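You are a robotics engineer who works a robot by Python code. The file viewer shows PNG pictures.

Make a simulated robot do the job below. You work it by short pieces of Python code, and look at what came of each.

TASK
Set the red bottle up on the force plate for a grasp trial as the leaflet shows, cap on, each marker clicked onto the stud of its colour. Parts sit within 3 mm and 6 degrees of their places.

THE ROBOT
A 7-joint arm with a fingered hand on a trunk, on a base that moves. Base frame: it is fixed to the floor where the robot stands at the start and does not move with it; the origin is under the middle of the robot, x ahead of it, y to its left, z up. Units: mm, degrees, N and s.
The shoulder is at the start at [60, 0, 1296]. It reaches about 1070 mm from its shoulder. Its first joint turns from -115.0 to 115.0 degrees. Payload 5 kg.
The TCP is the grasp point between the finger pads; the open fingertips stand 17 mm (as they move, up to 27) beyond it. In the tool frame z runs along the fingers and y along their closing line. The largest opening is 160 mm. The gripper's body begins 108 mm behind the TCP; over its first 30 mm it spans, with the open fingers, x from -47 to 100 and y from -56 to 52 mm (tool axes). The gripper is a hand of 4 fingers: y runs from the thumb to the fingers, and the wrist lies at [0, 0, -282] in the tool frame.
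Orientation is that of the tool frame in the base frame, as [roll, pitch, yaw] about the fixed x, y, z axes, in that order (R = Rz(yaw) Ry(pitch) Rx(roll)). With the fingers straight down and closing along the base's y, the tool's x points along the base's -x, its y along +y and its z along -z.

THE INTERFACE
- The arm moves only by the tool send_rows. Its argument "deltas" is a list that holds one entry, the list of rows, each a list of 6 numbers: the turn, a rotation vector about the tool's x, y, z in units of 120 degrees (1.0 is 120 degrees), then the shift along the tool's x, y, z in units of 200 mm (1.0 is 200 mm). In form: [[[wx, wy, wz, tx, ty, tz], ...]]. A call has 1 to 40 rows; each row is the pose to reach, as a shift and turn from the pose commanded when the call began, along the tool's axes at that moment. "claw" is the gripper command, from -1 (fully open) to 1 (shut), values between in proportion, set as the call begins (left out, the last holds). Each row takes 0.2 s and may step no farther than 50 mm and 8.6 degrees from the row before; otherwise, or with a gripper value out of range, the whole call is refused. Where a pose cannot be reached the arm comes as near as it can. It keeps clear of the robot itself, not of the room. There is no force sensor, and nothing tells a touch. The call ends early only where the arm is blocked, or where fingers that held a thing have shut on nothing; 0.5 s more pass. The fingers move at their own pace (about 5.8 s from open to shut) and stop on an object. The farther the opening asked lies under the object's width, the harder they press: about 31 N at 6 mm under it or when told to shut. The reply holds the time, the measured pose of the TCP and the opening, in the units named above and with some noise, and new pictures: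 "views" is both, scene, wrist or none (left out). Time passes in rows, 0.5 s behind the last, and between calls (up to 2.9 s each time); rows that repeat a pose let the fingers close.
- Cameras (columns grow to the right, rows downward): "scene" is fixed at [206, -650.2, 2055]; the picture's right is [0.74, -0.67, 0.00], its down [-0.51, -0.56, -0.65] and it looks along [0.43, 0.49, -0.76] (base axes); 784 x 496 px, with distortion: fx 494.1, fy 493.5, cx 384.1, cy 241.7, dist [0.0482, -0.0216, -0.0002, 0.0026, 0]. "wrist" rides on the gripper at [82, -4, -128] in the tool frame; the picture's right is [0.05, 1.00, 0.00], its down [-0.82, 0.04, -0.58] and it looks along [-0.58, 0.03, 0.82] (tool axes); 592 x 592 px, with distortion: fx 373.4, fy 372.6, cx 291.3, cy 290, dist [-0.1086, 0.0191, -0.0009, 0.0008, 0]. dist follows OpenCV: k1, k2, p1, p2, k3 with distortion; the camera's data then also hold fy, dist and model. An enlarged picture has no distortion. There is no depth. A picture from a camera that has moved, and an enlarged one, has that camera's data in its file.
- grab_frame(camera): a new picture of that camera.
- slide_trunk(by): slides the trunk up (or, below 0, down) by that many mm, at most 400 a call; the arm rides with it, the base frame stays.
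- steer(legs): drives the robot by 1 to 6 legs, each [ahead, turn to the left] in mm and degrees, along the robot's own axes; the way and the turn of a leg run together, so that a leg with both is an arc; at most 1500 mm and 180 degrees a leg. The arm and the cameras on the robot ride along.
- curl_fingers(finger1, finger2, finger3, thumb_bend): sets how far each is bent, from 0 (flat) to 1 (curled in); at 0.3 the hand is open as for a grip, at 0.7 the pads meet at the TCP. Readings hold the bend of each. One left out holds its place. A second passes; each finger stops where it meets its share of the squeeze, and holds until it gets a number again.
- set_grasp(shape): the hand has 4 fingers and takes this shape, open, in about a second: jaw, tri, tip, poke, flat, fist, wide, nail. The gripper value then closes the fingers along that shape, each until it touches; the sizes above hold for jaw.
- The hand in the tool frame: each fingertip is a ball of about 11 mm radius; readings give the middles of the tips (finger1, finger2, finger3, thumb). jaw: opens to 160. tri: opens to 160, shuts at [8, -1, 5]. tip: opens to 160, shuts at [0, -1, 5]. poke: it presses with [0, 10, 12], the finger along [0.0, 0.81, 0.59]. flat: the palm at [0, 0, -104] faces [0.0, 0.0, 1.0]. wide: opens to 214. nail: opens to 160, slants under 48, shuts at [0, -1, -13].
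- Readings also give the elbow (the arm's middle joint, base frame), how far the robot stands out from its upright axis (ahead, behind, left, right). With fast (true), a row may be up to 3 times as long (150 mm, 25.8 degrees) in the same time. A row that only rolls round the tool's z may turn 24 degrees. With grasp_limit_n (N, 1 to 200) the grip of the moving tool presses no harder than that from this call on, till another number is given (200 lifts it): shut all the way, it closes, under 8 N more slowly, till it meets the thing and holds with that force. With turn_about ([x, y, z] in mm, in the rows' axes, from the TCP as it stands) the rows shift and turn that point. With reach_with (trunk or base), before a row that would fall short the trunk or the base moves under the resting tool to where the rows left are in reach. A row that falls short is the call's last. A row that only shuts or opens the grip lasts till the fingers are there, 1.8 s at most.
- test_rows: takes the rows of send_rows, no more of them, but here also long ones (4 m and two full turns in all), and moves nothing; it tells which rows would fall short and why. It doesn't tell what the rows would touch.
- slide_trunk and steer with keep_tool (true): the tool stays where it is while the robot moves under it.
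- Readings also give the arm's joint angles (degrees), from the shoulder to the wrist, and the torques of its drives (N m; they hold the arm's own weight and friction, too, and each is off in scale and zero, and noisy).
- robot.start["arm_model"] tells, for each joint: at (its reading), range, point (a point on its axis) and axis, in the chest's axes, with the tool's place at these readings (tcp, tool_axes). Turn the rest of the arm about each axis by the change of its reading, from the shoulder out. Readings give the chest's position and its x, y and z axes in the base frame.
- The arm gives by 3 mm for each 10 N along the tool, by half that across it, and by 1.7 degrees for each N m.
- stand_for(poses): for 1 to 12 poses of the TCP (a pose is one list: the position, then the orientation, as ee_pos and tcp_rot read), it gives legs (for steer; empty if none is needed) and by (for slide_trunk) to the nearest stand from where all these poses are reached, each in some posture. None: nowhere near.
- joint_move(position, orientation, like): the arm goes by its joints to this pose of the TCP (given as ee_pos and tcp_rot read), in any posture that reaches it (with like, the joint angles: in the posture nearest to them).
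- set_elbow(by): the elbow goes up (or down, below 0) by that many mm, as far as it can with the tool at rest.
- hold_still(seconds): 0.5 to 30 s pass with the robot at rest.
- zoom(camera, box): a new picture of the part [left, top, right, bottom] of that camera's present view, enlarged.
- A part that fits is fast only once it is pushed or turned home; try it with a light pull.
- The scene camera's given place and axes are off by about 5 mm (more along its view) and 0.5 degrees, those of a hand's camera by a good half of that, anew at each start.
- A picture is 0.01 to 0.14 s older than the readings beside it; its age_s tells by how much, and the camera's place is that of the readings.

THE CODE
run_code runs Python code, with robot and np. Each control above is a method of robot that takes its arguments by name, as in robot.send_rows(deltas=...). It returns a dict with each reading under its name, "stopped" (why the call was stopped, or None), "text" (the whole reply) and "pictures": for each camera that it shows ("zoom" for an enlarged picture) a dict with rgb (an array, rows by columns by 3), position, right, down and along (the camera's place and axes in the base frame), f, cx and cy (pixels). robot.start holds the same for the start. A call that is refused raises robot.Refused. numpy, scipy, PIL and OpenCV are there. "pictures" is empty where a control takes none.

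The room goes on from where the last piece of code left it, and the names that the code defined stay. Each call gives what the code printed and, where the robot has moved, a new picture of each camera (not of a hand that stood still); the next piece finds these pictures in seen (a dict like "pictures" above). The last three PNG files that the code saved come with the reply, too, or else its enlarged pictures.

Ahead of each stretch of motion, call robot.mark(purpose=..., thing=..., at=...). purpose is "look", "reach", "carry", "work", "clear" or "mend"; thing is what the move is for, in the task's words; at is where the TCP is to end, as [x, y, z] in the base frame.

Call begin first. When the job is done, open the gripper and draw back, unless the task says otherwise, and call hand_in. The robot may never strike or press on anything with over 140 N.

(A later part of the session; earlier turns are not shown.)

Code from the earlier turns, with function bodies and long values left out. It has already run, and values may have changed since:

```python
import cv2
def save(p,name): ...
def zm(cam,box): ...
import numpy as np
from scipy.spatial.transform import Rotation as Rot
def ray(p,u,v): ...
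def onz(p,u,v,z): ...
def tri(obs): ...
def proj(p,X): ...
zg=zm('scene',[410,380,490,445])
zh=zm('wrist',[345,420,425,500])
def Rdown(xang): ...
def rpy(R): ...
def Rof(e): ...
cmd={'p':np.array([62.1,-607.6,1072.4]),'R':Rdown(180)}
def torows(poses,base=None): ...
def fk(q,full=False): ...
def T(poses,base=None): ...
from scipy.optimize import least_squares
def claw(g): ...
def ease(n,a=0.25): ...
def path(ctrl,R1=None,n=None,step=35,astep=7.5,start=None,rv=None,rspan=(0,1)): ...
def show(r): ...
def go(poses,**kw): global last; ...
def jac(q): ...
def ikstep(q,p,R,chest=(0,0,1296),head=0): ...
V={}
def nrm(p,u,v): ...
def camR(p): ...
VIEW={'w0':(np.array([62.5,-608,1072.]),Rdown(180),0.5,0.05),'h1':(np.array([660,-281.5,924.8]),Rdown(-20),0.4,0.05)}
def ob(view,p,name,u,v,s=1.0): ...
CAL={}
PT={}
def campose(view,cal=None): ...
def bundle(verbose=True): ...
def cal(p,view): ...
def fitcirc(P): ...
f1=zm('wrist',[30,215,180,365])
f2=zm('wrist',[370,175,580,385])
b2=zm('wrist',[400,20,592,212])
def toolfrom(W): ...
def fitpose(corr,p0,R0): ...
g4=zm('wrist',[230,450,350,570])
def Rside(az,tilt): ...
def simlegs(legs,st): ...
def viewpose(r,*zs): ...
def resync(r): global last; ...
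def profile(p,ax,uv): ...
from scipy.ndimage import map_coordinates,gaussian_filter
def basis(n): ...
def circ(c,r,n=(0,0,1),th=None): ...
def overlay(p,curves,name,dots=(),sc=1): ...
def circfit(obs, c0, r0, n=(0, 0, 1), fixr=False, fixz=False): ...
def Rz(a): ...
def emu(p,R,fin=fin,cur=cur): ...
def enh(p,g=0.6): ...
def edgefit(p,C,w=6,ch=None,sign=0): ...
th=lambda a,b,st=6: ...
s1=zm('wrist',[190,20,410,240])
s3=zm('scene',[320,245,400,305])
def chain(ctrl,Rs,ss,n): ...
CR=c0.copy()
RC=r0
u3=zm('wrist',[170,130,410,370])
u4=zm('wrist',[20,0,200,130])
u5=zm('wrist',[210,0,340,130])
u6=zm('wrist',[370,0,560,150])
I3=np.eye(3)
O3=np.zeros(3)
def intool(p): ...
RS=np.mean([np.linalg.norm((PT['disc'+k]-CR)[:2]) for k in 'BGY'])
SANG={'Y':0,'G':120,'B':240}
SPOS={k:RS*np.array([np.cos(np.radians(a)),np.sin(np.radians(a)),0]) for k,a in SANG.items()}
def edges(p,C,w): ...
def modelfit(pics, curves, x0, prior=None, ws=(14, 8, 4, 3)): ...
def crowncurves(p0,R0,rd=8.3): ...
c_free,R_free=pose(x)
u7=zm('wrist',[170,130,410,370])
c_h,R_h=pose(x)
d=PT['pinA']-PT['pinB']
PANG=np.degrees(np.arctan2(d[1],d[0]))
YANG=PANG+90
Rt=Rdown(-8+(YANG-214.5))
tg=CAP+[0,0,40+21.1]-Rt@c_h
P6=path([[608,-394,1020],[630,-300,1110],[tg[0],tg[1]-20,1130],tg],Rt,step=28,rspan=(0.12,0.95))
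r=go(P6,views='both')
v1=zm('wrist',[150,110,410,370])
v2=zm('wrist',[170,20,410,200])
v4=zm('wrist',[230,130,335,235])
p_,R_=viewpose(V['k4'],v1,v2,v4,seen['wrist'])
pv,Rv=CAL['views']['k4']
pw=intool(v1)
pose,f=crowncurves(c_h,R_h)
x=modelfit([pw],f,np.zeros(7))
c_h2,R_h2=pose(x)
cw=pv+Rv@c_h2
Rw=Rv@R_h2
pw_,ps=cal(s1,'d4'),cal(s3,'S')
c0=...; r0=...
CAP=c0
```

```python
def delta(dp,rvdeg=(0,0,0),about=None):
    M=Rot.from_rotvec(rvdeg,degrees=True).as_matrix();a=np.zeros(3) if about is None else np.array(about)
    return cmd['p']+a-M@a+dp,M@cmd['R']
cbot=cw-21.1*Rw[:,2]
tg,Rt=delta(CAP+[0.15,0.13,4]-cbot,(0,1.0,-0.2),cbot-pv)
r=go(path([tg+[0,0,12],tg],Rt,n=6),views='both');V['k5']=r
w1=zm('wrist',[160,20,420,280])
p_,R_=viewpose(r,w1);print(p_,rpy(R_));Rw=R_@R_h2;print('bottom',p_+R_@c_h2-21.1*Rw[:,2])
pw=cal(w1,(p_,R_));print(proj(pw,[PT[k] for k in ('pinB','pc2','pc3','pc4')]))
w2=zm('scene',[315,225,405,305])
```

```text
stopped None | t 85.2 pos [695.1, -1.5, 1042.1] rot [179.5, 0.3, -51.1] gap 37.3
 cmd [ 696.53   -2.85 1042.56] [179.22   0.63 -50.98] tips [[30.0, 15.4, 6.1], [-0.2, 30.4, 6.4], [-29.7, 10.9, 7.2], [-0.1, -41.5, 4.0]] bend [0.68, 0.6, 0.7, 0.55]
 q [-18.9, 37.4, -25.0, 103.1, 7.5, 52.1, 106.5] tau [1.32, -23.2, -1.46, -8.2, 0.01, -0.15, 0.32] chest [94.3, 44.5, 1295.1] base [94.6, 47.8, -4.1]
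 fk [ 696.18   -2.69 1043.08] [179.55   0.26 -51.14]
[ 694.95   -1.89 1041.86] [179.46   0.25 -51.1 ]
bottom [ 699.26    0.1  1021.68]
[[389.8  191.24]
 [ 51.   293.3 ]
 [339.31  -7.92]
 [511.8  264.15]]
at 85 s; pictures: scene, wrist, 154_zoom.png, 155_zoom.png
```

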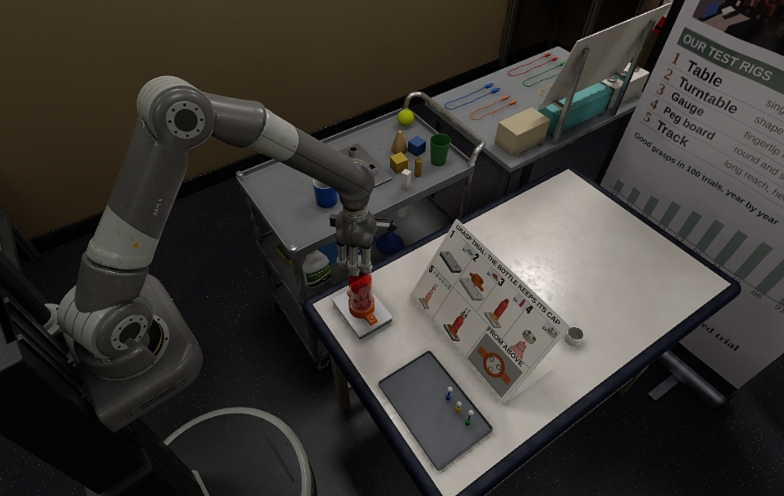

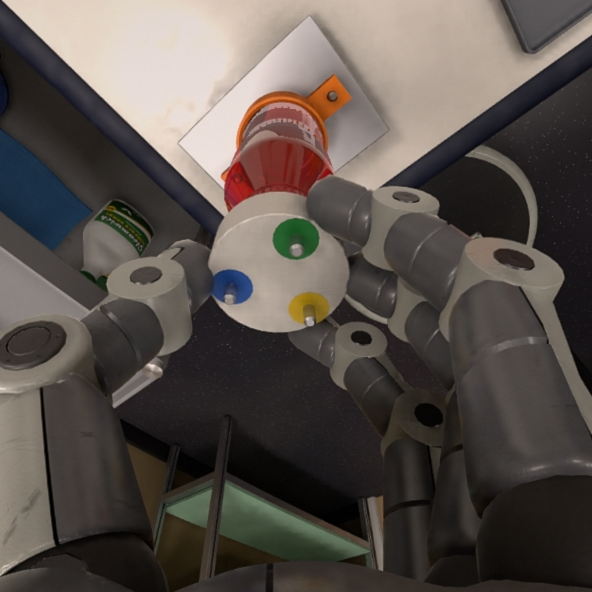

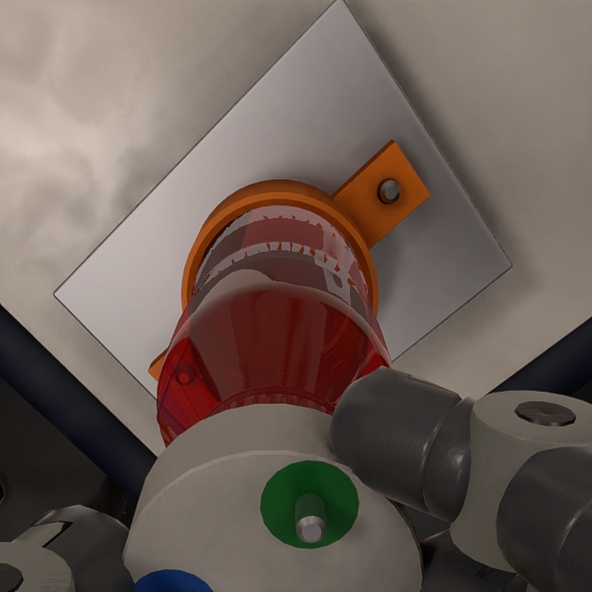

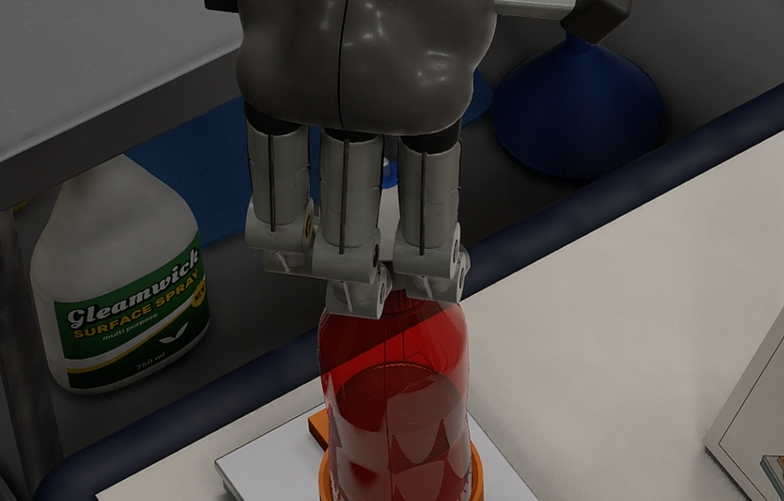

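```python
def force(r,r0):
    q=np.array(r['joint angles']);p,R,J,P=jac(q);Jm=J.copy();Jm[:3]*=0.3
    dt=np.array(r['joint torques'])-np.array(r0['joint torques']);w=1/np.array([.5,.7,.5,.4,.1,.1,.05])
    F=np.linalg.lstsq(Jm[:3].T*w[:,None],-dt*w,rcond=None)[0];return np.array(r['chest axes']).T@F
r=go(path([cmd['p']+[0.3,0,-3],cmd['p']+[0.3,0,-19]],n=7),views='both');V['k6']=r
w3=zm('wrist',[150,110,410,370])
p_,R_=viewpose(r,w3);print(p_,rpy(R_),'F',force(r,V['k5']))
pw=intool(w3);pose,f=crowncurves(c_h2,R_h2);x=modelfit([pw],f,np.zeros(7));c_h3,R_h3=pose(x);Rw=R_@R_h3;print('top',p_+R_@c_h3,np.degrees(Rw[:2,2]),rpy(Rw)[2])
```

```text
stopped None | t 86.9 pos [696.5, -3.2, 1021.7] rot [179.5, 0.3, -51.1] gap 37.3
 cmd [ 696.83   -2.85 1023.56] [179.22   0.63 -50.98] tips [[30.0, 15.4, 6.1], [-0.2, 30.4, 6.4], [-29.7, 10.9, 7.2], [-0.1, -41.5, 4.0]] bend [0.68, 0.6, 0.7, 0.55]
 q [-18.2, 39.5, -24.1, 103.3, 9.4, 49.6, 106.3] tau [1.85, -23.65, -1.65, -7.73, 0.01, -0.1, 0.23] chest [94.4, 44.4, 1295.1] base [94.6, 47.8, -4.1]
 fk [ 695.49   -2.82 1021.46] [179.48   0.35 -51.11]
[ 696.24   -2.82 1021.75] [179.47   0.27 -51.06] F [ 0.46  0.2  -0.28]
fit [-0.01  0.01  0.01  0.02  0.01 -0.01  0.21] sd [0.1  0.04 0.16 0.21 0.18 0.12 0.03] median 0.48 n 183
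top [ 700.18   -0.72 1022.65] [-0.96  0.27] 171.50642180275472
at 87 s; pictures: scene, wrist, 158_zoom.png
```

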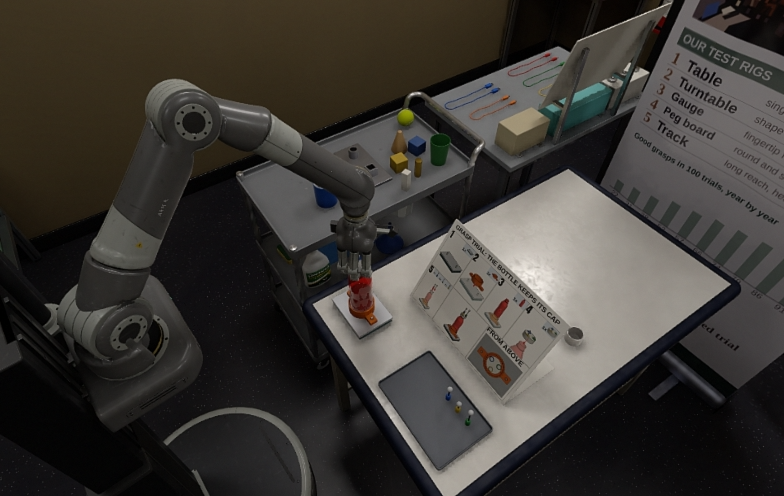

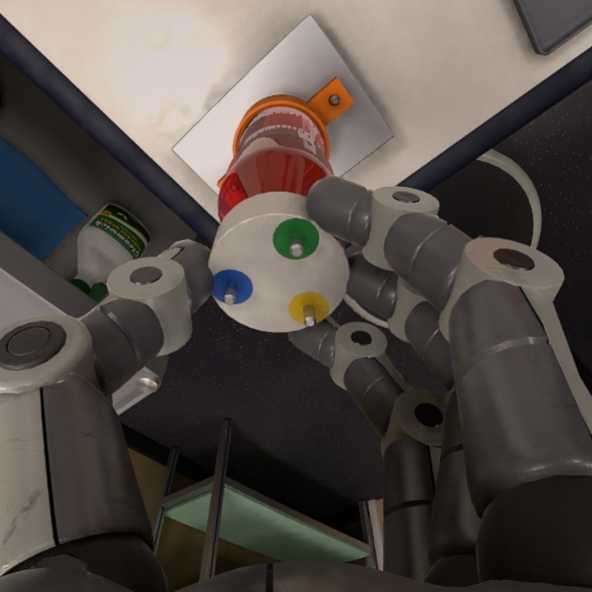

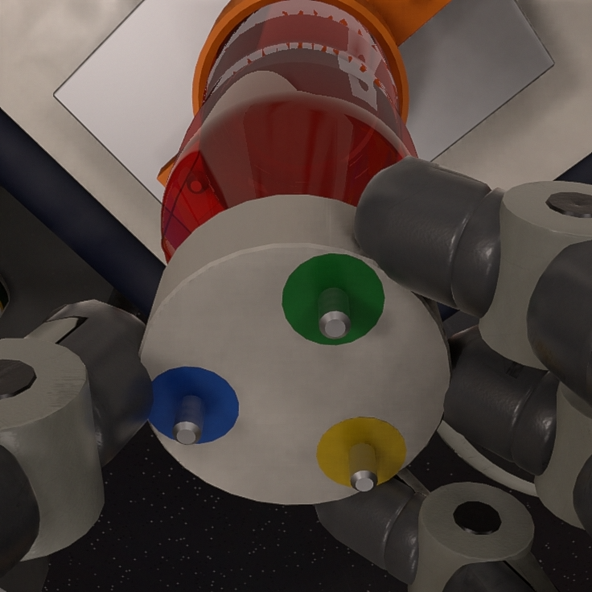

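```python
robot.mark(purpose='work',thing='white crown with studs',at=(cmd['p']+[0,0,-3]).tolist())
r=go(path([cmd['p']+[-0.2,0.3,-8.5]],n=5),views='both');V['k7']=r
w4=zm('wrist',[150,110,410,370])
p_,R_=viewpose(r,w4);print(p_,rpy(R_),'F',force(r,V['k6']))
pw=intool(w4);pose,f=crowncurves(c_h2,R_h2);x=modelfit([pw],f,np.zeros(7));c_h3,R_h3=pose(x);Rw=R_@R_h3;print('top',p_+R_@c_h3,np.degrees(Rw[:2,2]),rpy(Rw)[2])
```

```text
stopped None | t 88.4 pos [695.9, -0.7, 1020.5] rot [179.3, 0.3, -51.2] gap 37.6
 cmd [ 696.63   -2.55 1015.06] [179.22   0.63 -50.98] tips [[31.0, 14.1, 5.2], [-0.5, 29.7, 4.9], [-30.2, 10.0, 5.3], [-0.1, -41.5, 4.0]] bend [0.69, 0.6, 0.7, 0.55]
 q [-18.2, 39.9, -24.1, 102.9, 9.5, 49.7, 106.3] tau [1.26, -17.52, -0.33, -4.98, 0.03, -0.27, 0.23] chest [93.2, 44.1, 1295.8] base [94.6, 47.8, -4.1]
 fk [ 696.29   -2.87 1020.93] [179.46   0.33 -51.13]
[ 696.62   -0.84 1020.02] [179.34   0.32 -51.15] F [-0.73 -0.05 12.  ]
fit [ 0.01 -0.44 -0.88  0.52 -0.6   0.04  0.21] sd [0.09 0.03 0.15 0.2  0.17 0.12 0.03] median 0.39 n 185
top [ 700.94    1.53 1021.8 ] [-0.16  0.72] 171.45710127242344
at 88 s; pictures: scene, wrist, 161_zoom.png
```

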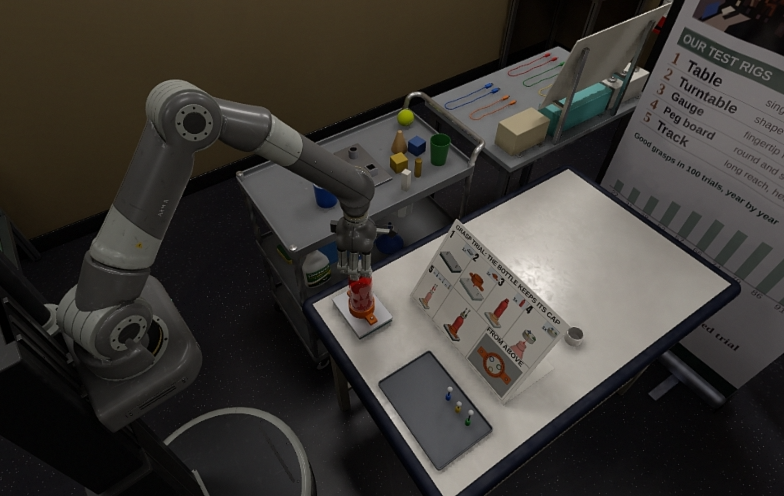

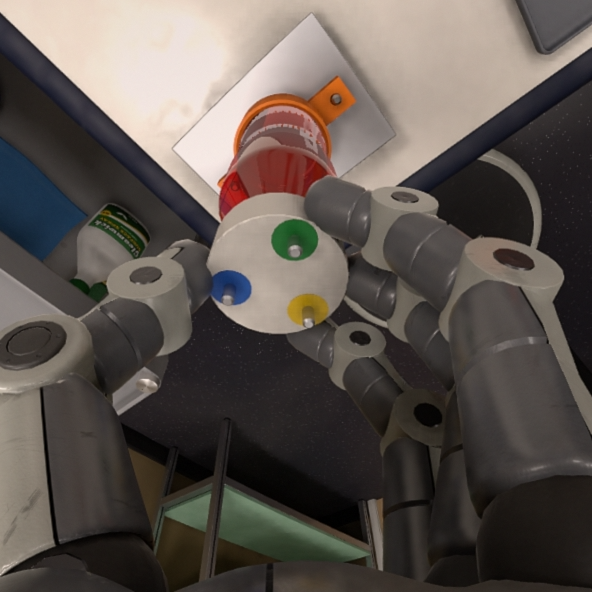

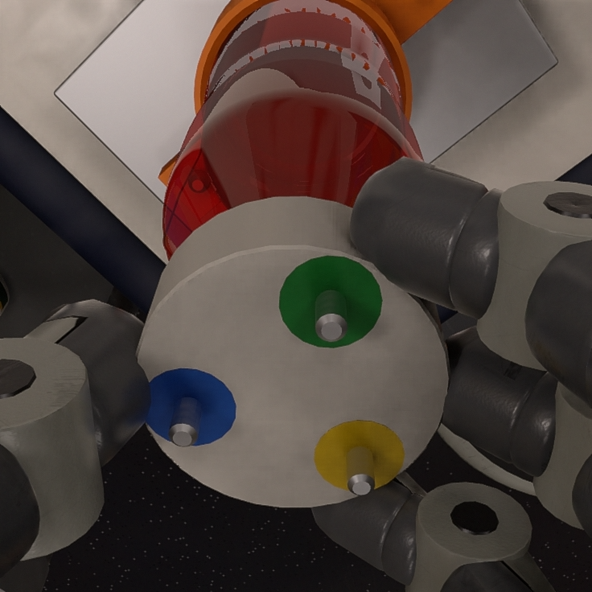

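```python
def crownnow(r,ref):
    z=zm('wrist',[150,50,450,350]);p_,R_=viewpose(r,z);print(p_,rpy(R_),'F',force(r,ref))
    pw=intool(z);pose,f=crowncurves(c_h2,R_h2);x=modelfit([pw],f,np.zeros(7));c,R=pose(x);Rw=R_@R;print('top',p_+R_@c,np.degrees(Rw[:2,2]),rpy(Rw)[2]);return z
r=go(path([cmd['p']+[0,0,-5]],n=3),views='both');V['k8']=r;w5=crownnow(r,V['k6']);w6=zm('scene',[325,265,405,335])
```

```text
stopped None | t 89.2 pos [698.0, -1.8, 1019.8] rot [179.7, 0.3, -51.0] gap 37.9
 cmd [ 696.63   -2.55 1010.06] [179.22   0.63 -50.98] tips [[31.0, 14.1, 5.2], [-0.5, 29.7, 4.9], [-30.2, 10.0, 5.3], [-0.1, -41.5, 4.0]] bend [0.69, 0.61, 0.7, 0.55]
 q [-18.1, 40.1, -24.0, 102.7, 9.7, 49.5, 106.2] tau [2.19, -12.21, -0.08, -2.7, -0.31, -0.32, 0.31] chest [92.8, 45.1, 1295.8] base [94.6, 47.8, -4.1]
 fk [ 697.94   -1.79 1020.28] [179.64   0.2  -51.04]
[ 698.27   -1.6  1019.39] [179.66   0.23 -51.02] F [-0.14  1.44 20.53]
fit [ 0.05 -0.5  -1.51  0.44 -1.2  -0.13  0.2 ] sd [0.11 0.04 0.17 0.23 0.19 0.14 0.03] median 0.29 n 186
top [ 702.65    0.78 1021.83] [0.12 0.42] 171.41205481695047
at 89 s; pictures: scene, wrist, 164_zoom.png, 165_zoom.png
```

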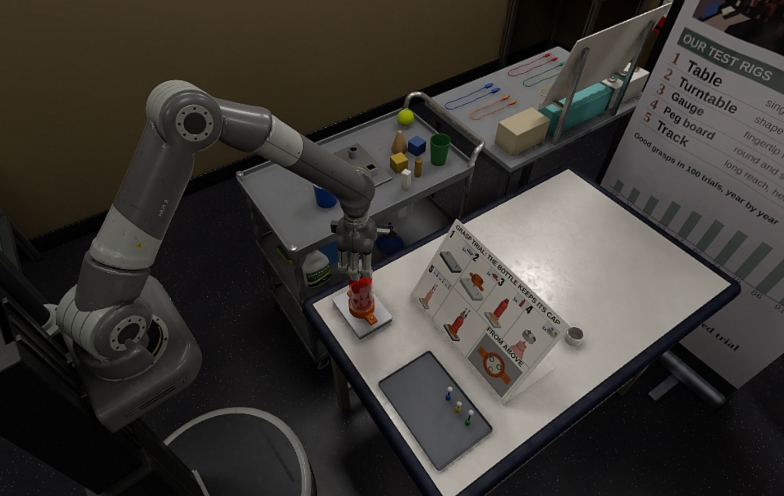

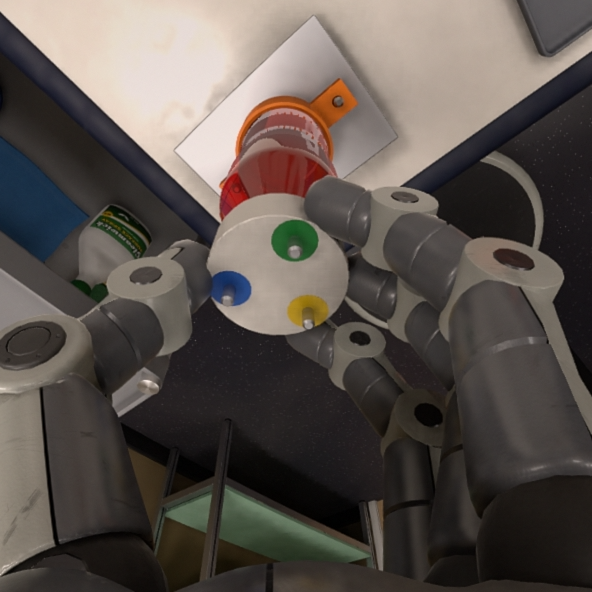

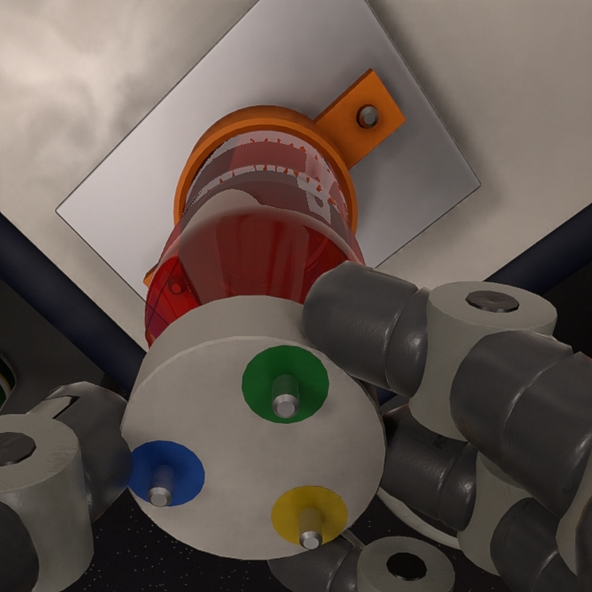

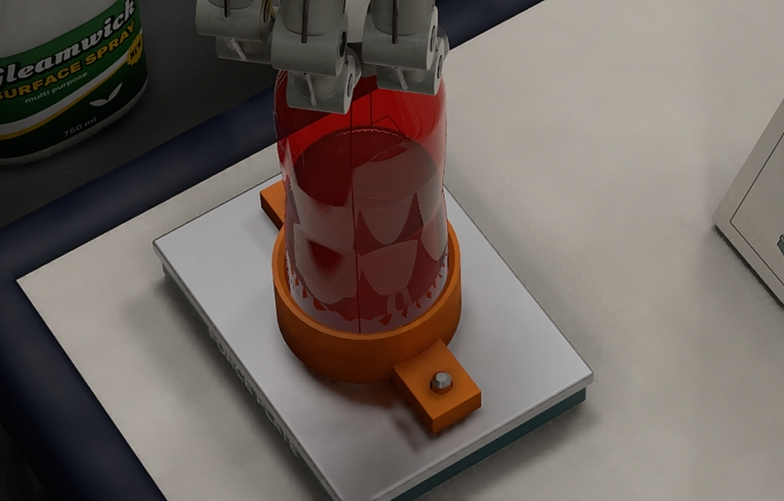

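```python
r=go(path([cmd['p']+[0,0,16]],n=4),views='both');V['k9']=r;w7=crownnow(r,V['k6']);w8=zm('scene',[325,265,405,335])
def shift(a,b,box):
    l,t,rr,bb=box;A=cv2.cvtColor(a['rgb'],cv2.COLOR_RGB2GRAY).astype(np.float32);B=cv2.cvtColor(b['rgb'],cv2.COLOR_RGB2GRAY).astype(np.float32)
    m=20;res=cv2.matchTemplate(B[t-m:bb+m,l-m:rr+m],A[t:bb,l:rr],cv2.TM_CCOEFF_NORMED);res=cv2.resize(res,None,fx=5,fy=5,interpolation=cv2.INTER_CUBIC);_,mx,_,loc=cv2.minMaxLoc(res);return (np.array(loc)-2)/5-m,round(mx,2)
print('bottle',shift(w6,w8,(300,115,430,200)),'nest',shift(w6,w8,(380,330,490,440)),'finger',shift(w6,w8,(285,30,440,100)))
```

```text
stopped None | t 90.4 pos [696.2, -2.6, 1026.0] rot [179.1, 0.4, -51.1] gap 37.7
 cmd [ 696.63   -2.55 1026.06] [179.22   0.63 -50.98] tips [[30.3, 14.4, 5.6], [0.3, 31.7, 6.4], [-30.2, 10.0, 5.3], [-0.1, -41.5, 4.0]] bend [0.68, 0.6, 0.7, 0.55]
 q [-18.4, 39.3, -24.5, 102.9, 8.8, 50.7, 106.2] tau [1.33, -23.15, -2.19, -8.13, -0.15, -0.06, 0.25] chest [93.5, 46.2, 1294.5] base [94.6, 47.8, -4.1]
 fk [ 694.97   -2.07 1025.32] [179.2    0.48 -51.14]
[ 696.44   -2.21 1025.84] [179.14   0.41 -51.1 ] F [ 0.3   0.36 -0.7 ]
fit [ 0.15  0.   -0.39 -0.49 -0.94 -0.2   0.2 ] sd [0.1  0.04 0.17 0.24 0.19 0.14 0.03] median 0.28 n 186
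top [ 700.49   -0.23 1027.11] [ 0.24 -0.27] 171.27848040950101
bottle (array([-1.6,  1. ]), 0.98) nest (array([ 0.2, -0.2]), 0.99) finger (array([-0.4, -5.6]), 0.89)
at 90 s; pictures: scene, wrist, 168_zoom.png, 169_zoom.png
```

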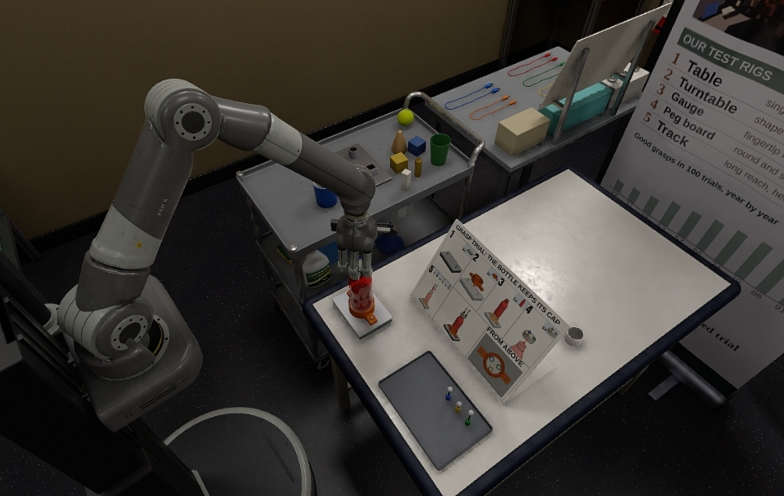

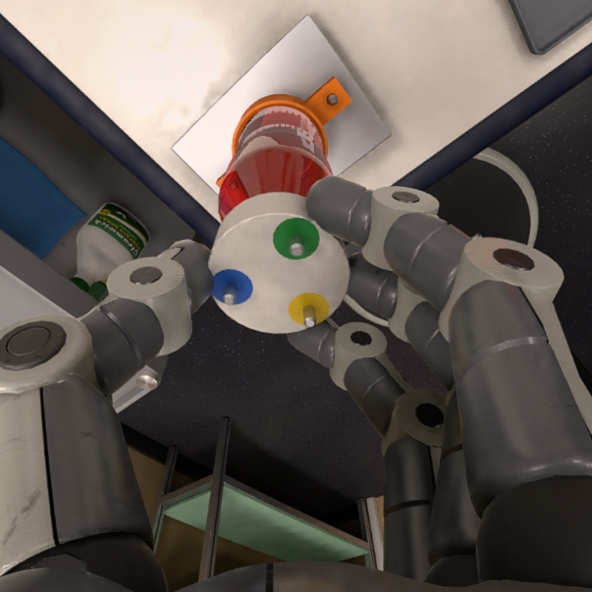

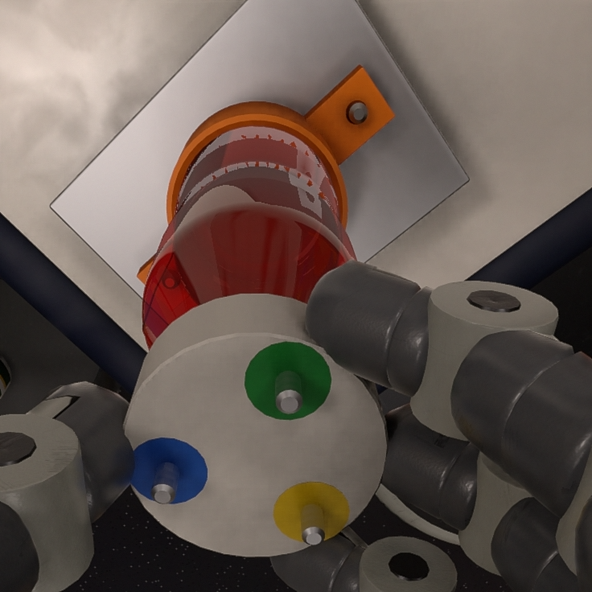

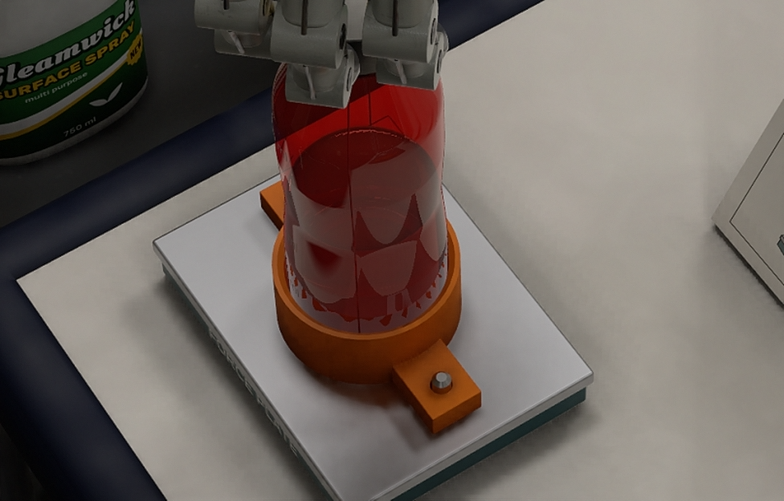

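```python
tg,Rt=delta(np.array([-0.4,0,-7.5]),(0,0,0.3),cmd['R']@c_h2)
r=go(path([tg],Rt,n=4));print('F',force(r,V['k6']))
robot.mark(purpose='clear',thing='white crown with studs',at=[696,-3,1080])
r=go([(cmd['p']+[0,0,2],cmd['R'])]*4,claw=claw(80),views='both');V['k10']=r
x1=crownnow(r,V['k6'])
```

```text
stopped None | t 91.7 pos [696.0, -3.0, 1020.5] rot [179.2, 0.3, -50.6] gap 37.4
 cmd [ 696.24   -2.57 1018.56] [179.22   0.63 -50.68] tips [[30.3, 14.4, 5.6], [0.3, 31.7, 6.4], [-30.2, 10.0, 5.3], [0.9, -40.9, 3.6]] bend [0.68, 0.6, 0.7, 0.56]
 q [-18.4, 39.9, -24.2, 102.9, 9.2, 49.9, 105.9] tau [1.19, -21.37, -1.48, -7.15, -0.1, -0.12, 0.3] chest [93.0, 46.2, 1294.6] base [94.6, 47.8, -4.1]
 fk [ 695.06   -0.35 1019.64] [179.19   0.36 -50.49]
F [-0.01  0.17  3.33]
stopped None | t 93.0 pos [696.0, -3.0, 1020.3] rot [179.2, 0.5, -50.6] gap 84.5
 cmd [ 696.24   -2.57 1020.56] [179.22   0.63 -50.68] tips [[29.9, 49.5, 5.9], [-0.5, 51.2, 6.8], [-29.8, 51.9, 6.0], [1.0, -58.0, 3.8]] bend [0.5, 0.5, 0.5, 0.48]
 q [-18.3, 39.9, -24.2, 102.9, 9.2, 50.1, 105.8] tau [1.46, -22.76, -2.16, -8.11, -0.08, -0.01, 0.32] chest [93.4, 46.1, 1294.5] base [94.6, 47.8, -4.1]
 fk [ 694.6    -0.91 1019.37] [179.13   0.54 -50.59]
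[ 696.6    -2.45 1020.08] [179.18   0.46 -50.59] F [ 0.31  0.15 -0.3 ]
fit [ 0.19 -0.08 -0.95  0.23 -0.24 -0.73  0.19] sd [0.08 0.04 0.14 0.2  0.19 0.13 0.03] median 0.28 n 204
top [ 700.74   -0.41 1021.91] [-0.35  0.49] 171.25714754940793
at 93 s; pictures: scene, wrist, 173_zoom.png
```

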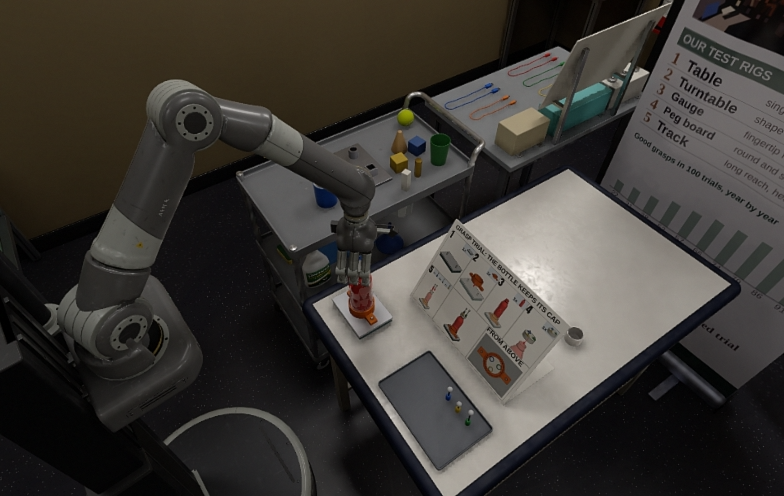

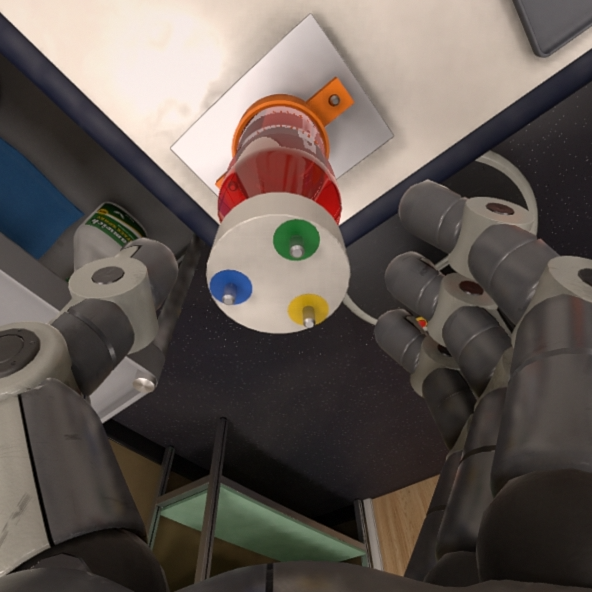

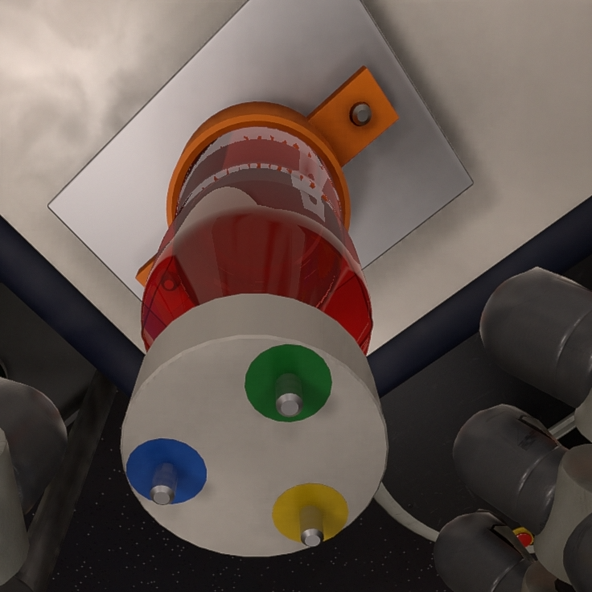

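```python
x2=zm('wrist',[195,180,365,350])
r=robot.set_grasp(shape='tip');last=r;show(r);V['k11']=r
x3=zm('scene',[315,225,405,305])
```

```text
stopped None | t 93.9 pos [696.0, -2.9, 1020.4] rot [179.2, 0.4, -50.6] gap 158.7
 cmd [ 696.24   -2.57 1020.56] [179.22   0.63 -50.68] tips [[29.6, 121.0, -11.3], [1.0, 90.3, 6.5], [-30.5, 120.7, -11.8], [0.1, -90.2, 5.1]] bend [0.05, 0.3, 0.04, 0.31]
 q [-18.3, 39.9, -24.2, 102.9, 9.1, 50.1, 105.8] tau [1.39, -22.52, -1.39, -7.79, -0.04, -0.07, 0.27] chest [93.4, 46.2, 1294.5] base [94.6, 47.8, -4.1]
 fk [ 694.47   -1.12 1019.37] [179.07   0.51 -50.52]
at 94 s; pictures: scene, wrist, 175_zoom.png, 177_zoom.png
```

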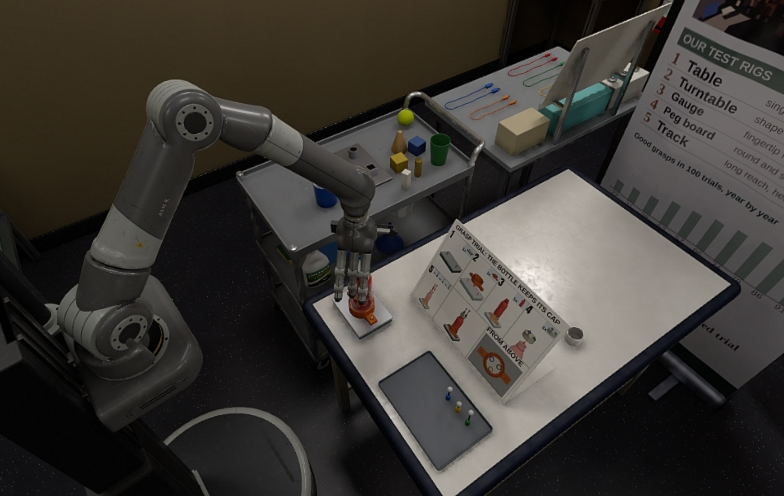

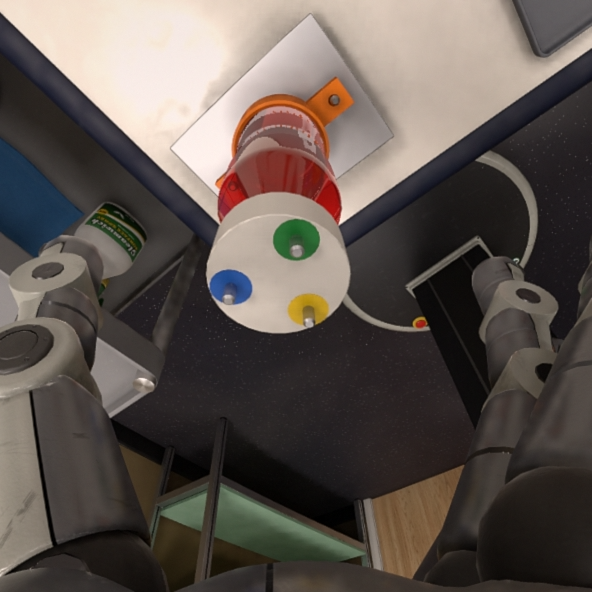

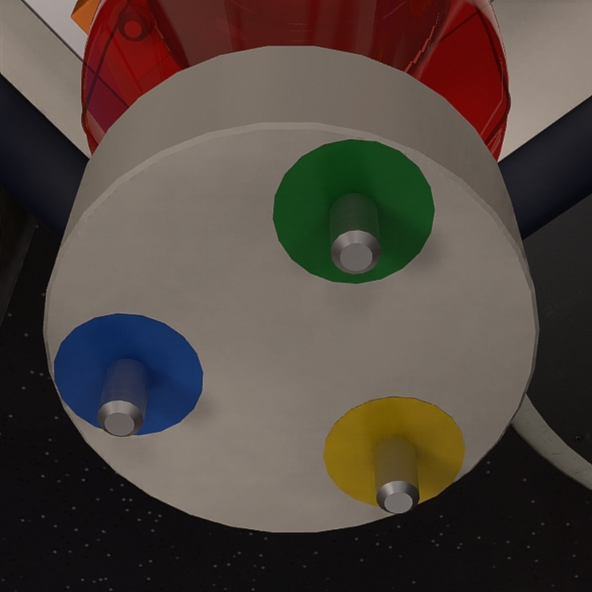

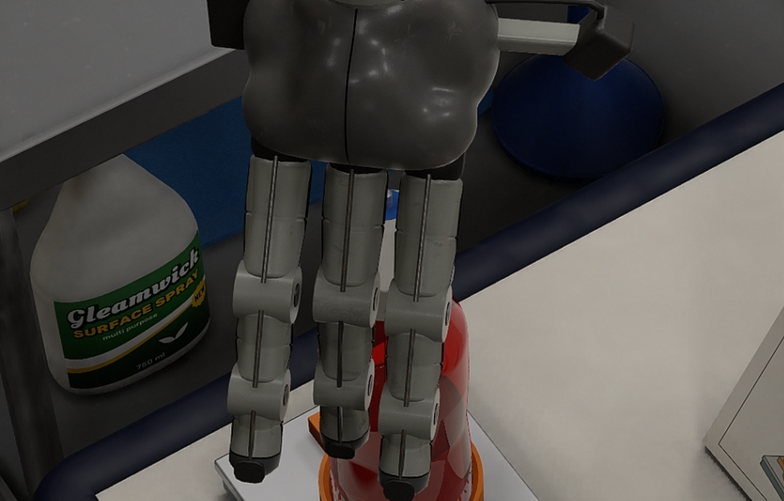

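```python
p_,R_=viewpose(V['k2'],u3,u4,u5,u6);VIEW['k2']=(p_,R_,0.7,0.07)
for k,c in {'studB':(165,422.5),'studY':(353.5,485.5),'studG':(334,314),'discB':(170.5,388.5),'discY':(351,449.5),'discG':(332.5,283)}.items(): ob('k2',u3,k,*c)
p_,R_=viewpose(V['k10'],x1,x2);VIEW['k10']=(p_,R_,0.7,0.07)
ob('k10',x1,'pinB',362.5,114.5);ob('k10',x1,'pc2',47.5,206);ob('k10',x1,'pc4',473.5,184)
bundle(['k2','k10','ballB','ballY','ballG','discB'])
MK=dict(rb=7.0,rs=6.6,h1=21.,h2=23.5,rt=4.2,rst=1.9)
def mcurves(b,n,H,p,g=MK,parts='bslt'):
    # b: middle of the socket's bottom, n: axis, H: height of the ball's middle
    n=np.array(n)/np.linalg.norm(n);o=np.array(p['position']);out=[]
    c=b+H*n;v=o-c;D=np.linalg.norm(v);rb=g['rb']
    if 'b' in parts: out.append(circ(c+v*(rb/D)**2,rb*np.sqrt(1-(rb/D)**2),v/D,th(0,360,6)))
    w=(o-b)-((o-b)@n)*n;d=np.linalg.norm(w);e1=w/d;e2=np.cross(n,e1)
    def side(r,h0,h1,k):
        a=np.arccos(min(r/d,1));return [b+r*(np.cos(a)*e1+s*np.sin(a)*e2)+np.linspace(h0,h1,k)[:,None]*n for s in (1,-1)]
    arc=lambda r,h,a0,a1:b+h*n+r*(np.cos(th(a0,a1,6))[:,None]*e1+np.sin(th(a0,a1,6))[:,None]*e2)
    if 's' in parts: out+=side(g['rs'],1,g['h1']-1,12)
    if 'l' in parts: out.append(arc(g['rs'],0,-66,67))
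    if 't' in parts: out.append(arc(g['rt'],g['h2'],-120,121))
    if 'c' in parts: out.append(arc(g['rs'],g['h1'],-60,61))
    if 'f' in parts: out+=[arc(g['rs'],g['h1'],105,155),arc(g['rs'],g['h1'],-153,-104)]
    if 'm' in parts: out+=side(g['rst'],g['h2']+1,max(H-14,g['h2']+4),12)
    return out
TRAY=783.7
picsB=[cal(u4,'k2'),cal(g4,'p1'),cal(b2,'h2'),cal(zh,'w0'),cal(zg,'S')]
for i,p in enumerate(picsB): p['_i']=i
keys=list(MK)
def fB(x,p):
    g={k:MK[k]+x[j] for j,k in enumerate(keys)};o=x[8+2*p['_i']:10+2*p['_i']]
    b=np.r_[PT['ballB'][:2],TRAY+x[6]]+o[0]*p['right']+o[1]*p['down']
    return mcurves(b,[0,0,1],PT['ballB'][2]-TRAY+x[7]-x[6],p,g,'bslm'+('tf' if p['_i'] in (0,2) else ''))
x=modelfit(picsB,fB,np.zeros(18),prior=np.r_[np.ones(8)*2,np.ones(10)*0.1],ws=(8,5,3,3))
for p in picsB[:3]: overlay(p,fB(x,p),'m%d.png'%p['_i'])
MK2={k:MK[k]+x[j] for j,k in enumerate(keys)};print(MK2,TRAY+x[6],PT['ballB'][2]+x[7]);xB=x
```

```text
cost 30.6 scene [-1.02  0.32 -8.95  0.07  0.09  0.16] mount [ 0.43 -4.    5.02 -0.24  0.08  0.22] sd [0.39 0.43 0.4  0.06 0.06 0.06] mp [  82.39   -3.59 -121.59]
  view k2 [ 0.92  0.26 -0.35  0.01  0.01  0.  ]
  view k10 [-0.42  0.04  0.16  0.    0.01  0.01]
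   ballB [ 693.32 -360.59  840.02] [0.35 0.4  0.52]
   ballG [ 681.92 -439.42  853.91] [0.39 0.44 0.62]
   ballY [ 687.71 -399.9   826.18] [0.36 0.41 0.62]
   discB [ 607.53 -374.65  804.91] [0.35 0.36 0.52]
fit [-0.08 -0.13 -3.95 -3.39 -0.2   0.04  0.04 -0.31 -0.37 -0.02 -0.    0.   -0.15  0.34 -0.04  0.29 -0.13 -0.39] sd [0.01 0.02 0.12 0.1  0.01 0.01 0.1  0.09 0.04 0.01 0.03 0.09 0.05 0.03 0.04 0.11 0.04 0.07] median 0.24 n 762
{'rb': np.float64(6.924651984982812), 'rs': np.float64(6.468291119752266), 'h1': np.float64(17.049465985437855), 'h2': np.float64(20.10514827598133), 'rt': np.float64(3.9977524426197393), 'rst': np.float64(1.941170835492226)} 783.7390157345777 839.7167059984071
at 94 s; pictures: m0.png, m1.png, m2.png
```

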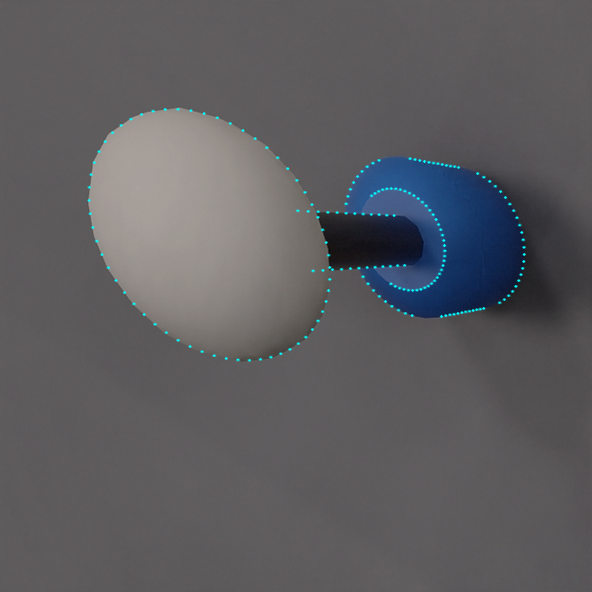

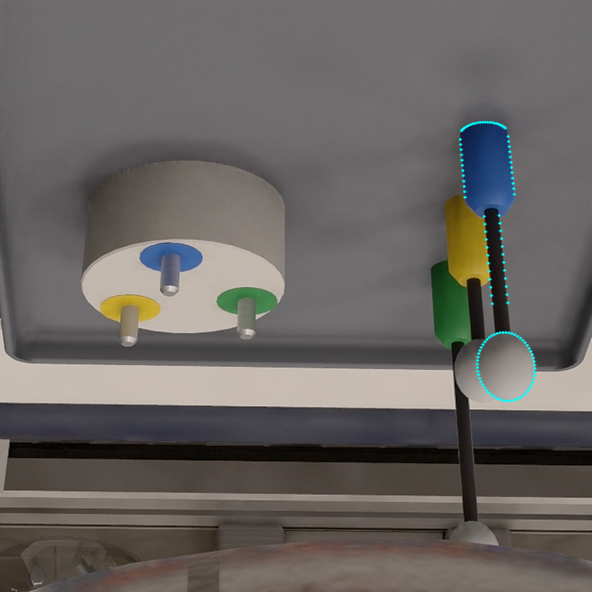

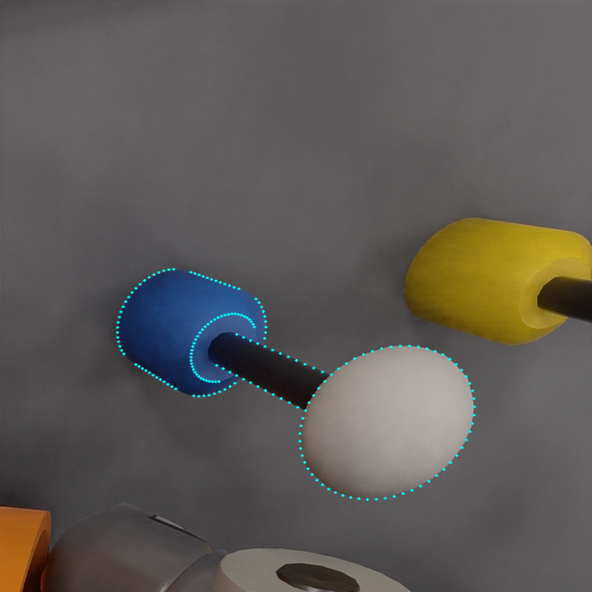

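```python
MK.update(rb=6.93,rs=6.47,h1=17.0,h2=20.0,rt=4.0,rst=1.95);MH={'B':56.,'Y':42.,'G':70.}
def ballcurve(c,r,p):
    v=p['position']-np.array(c);D=np.linalg.norm(v);return circ(c+v*(r/D)**2,r*np.sqrt(1-(r/D)**2),v/D,th(0,360,6))
for z,n in ((f1,'t1.png'),(f2,'t2.png')):
    p=intool(z);overlay(p,[ballcurve(np.array(t),11,p) for t in [(30,64,6.4),(0,64,6.4),(-30,64,6.4),(0,-66,3.9)]],n)
def Rpinch(a): return Rdown(a)@Rot.from_euler('x',-3.5,degrees=True).as_matrix()
PIN=np.array([0,-1.0,5.1])
Rt=Rpinch(-80);gB=np.r_[PT['ballB'][:2],TRAY+13.3]-Rt@PIN;print(gB)
hov=gB+[0,0,75]
P7=path([[696,-3,1130],[695,-60,1130],[gB[0],gB[1],1080],hov],Rt,step=28,rspan=(0.15,0.9))
print(np.array([p for p,R in P7]).round(0)[:12],len(P7),T(P7+[(gB,Rt)]))
robot.mark(purpose='reach',thing='blue marker',at=gB.tolist())
r=go(P7,claw=claw(50),views='both');V['b1']=r
y1=zm('wrist',[200,110,400,310])
p_,R_=viewpose(r,y1);print(p_,rpy(R_))
def markerfit(zs,k,b0,n0,parts='bsl',fixn=False,ws=(14,8,4,3),name=None,extra=[]):
    a,c,n0=basis(n0)
    def pose(x): n=n0+np.radians(x[3])*a+np.radians(x[4])*c;return b0+x[:3],n/np.linalg.norm(n)
    f=lambda x,p:mcurves(*pose(x),MH[k],p,MK,p.get('_parts',parts))
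    ps=[intool(z) for z in zs]+extra;x=modelfit(ps,f,np.zeros(5),prior=np.r_[9,9,9,[0.01 if fixn else 20]*2],ws=ws)
    if name:
        for i,p in enumerate(ps): overlay(p,f(x,p),'%s%d.png'%(name,i))
    return pose(x)
bt,nt=markerfit([y1],'B',R_.T@(np.r_[PT['ballB'][:2],TRAY]-p_),R_.T@[0,0,1],'bslm',True,name='mk');print('world',p_+R_@bt)
```

```text
[ 692.64 -360.71  802.15]
[[ 696.   -3. 1023.]
 [ 696.   -3. 1030.]
 [ 696.   -4. 1041.]
 [ 696.   -6. 1056.]
 [ 696.  -14. 1075.]
 [ 696.  -32. 1091.]
 [ 695.  -58. 1100.]
 [ 695.  -86. 1102.]
 [ 695. -114. 1099.]
 [ 695. -141. 1094.]
 [ 694. -168. 1086.]
 [ 694. -194. 1077.]] 25 every row is in reach
stopped None | t 99.4 pos [692.9, -361.6, 876.3] rot [176.5, -0.1, -79.9] gap 50.3
 cmd [ 692.64 -360.71  877.15] [176.5   0.  -80. ] tips [[30.6, 124.2, -13.6], [-0.2, 33.9, 6.1], [-30.5, 124.9, -14.6], [0.0, -38.0, 3.9]] bend [0.02, 0.58, 0.01, 0.57]
 q [16.4, 71.6, -28.3, 66.1, 15.4, 60.7, 101.7] tau [1.35, -30.57, -3.72, -7.34, -0.11, -0.09, 0.25] chest [93.4, 46.0, 1294.4] base [94.6, 47.8, -4.1]
 fk [ 692.06 -360.43  877.12] [176.63  -0.15 -80.02]
[ 692.44 -361.3   876.51] [176.5   -0.14 -79.94]
fit [-0.74 -0.44  0.79  0.   -0.  ] sd [0.16 0.03 0.32 0.01 0.01] median 0.24 n 134
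world [ 693.57 -359.8   782.88]
at 99 s; pictures: scene, wrist, t1.png, t2.png, mk0.png
```

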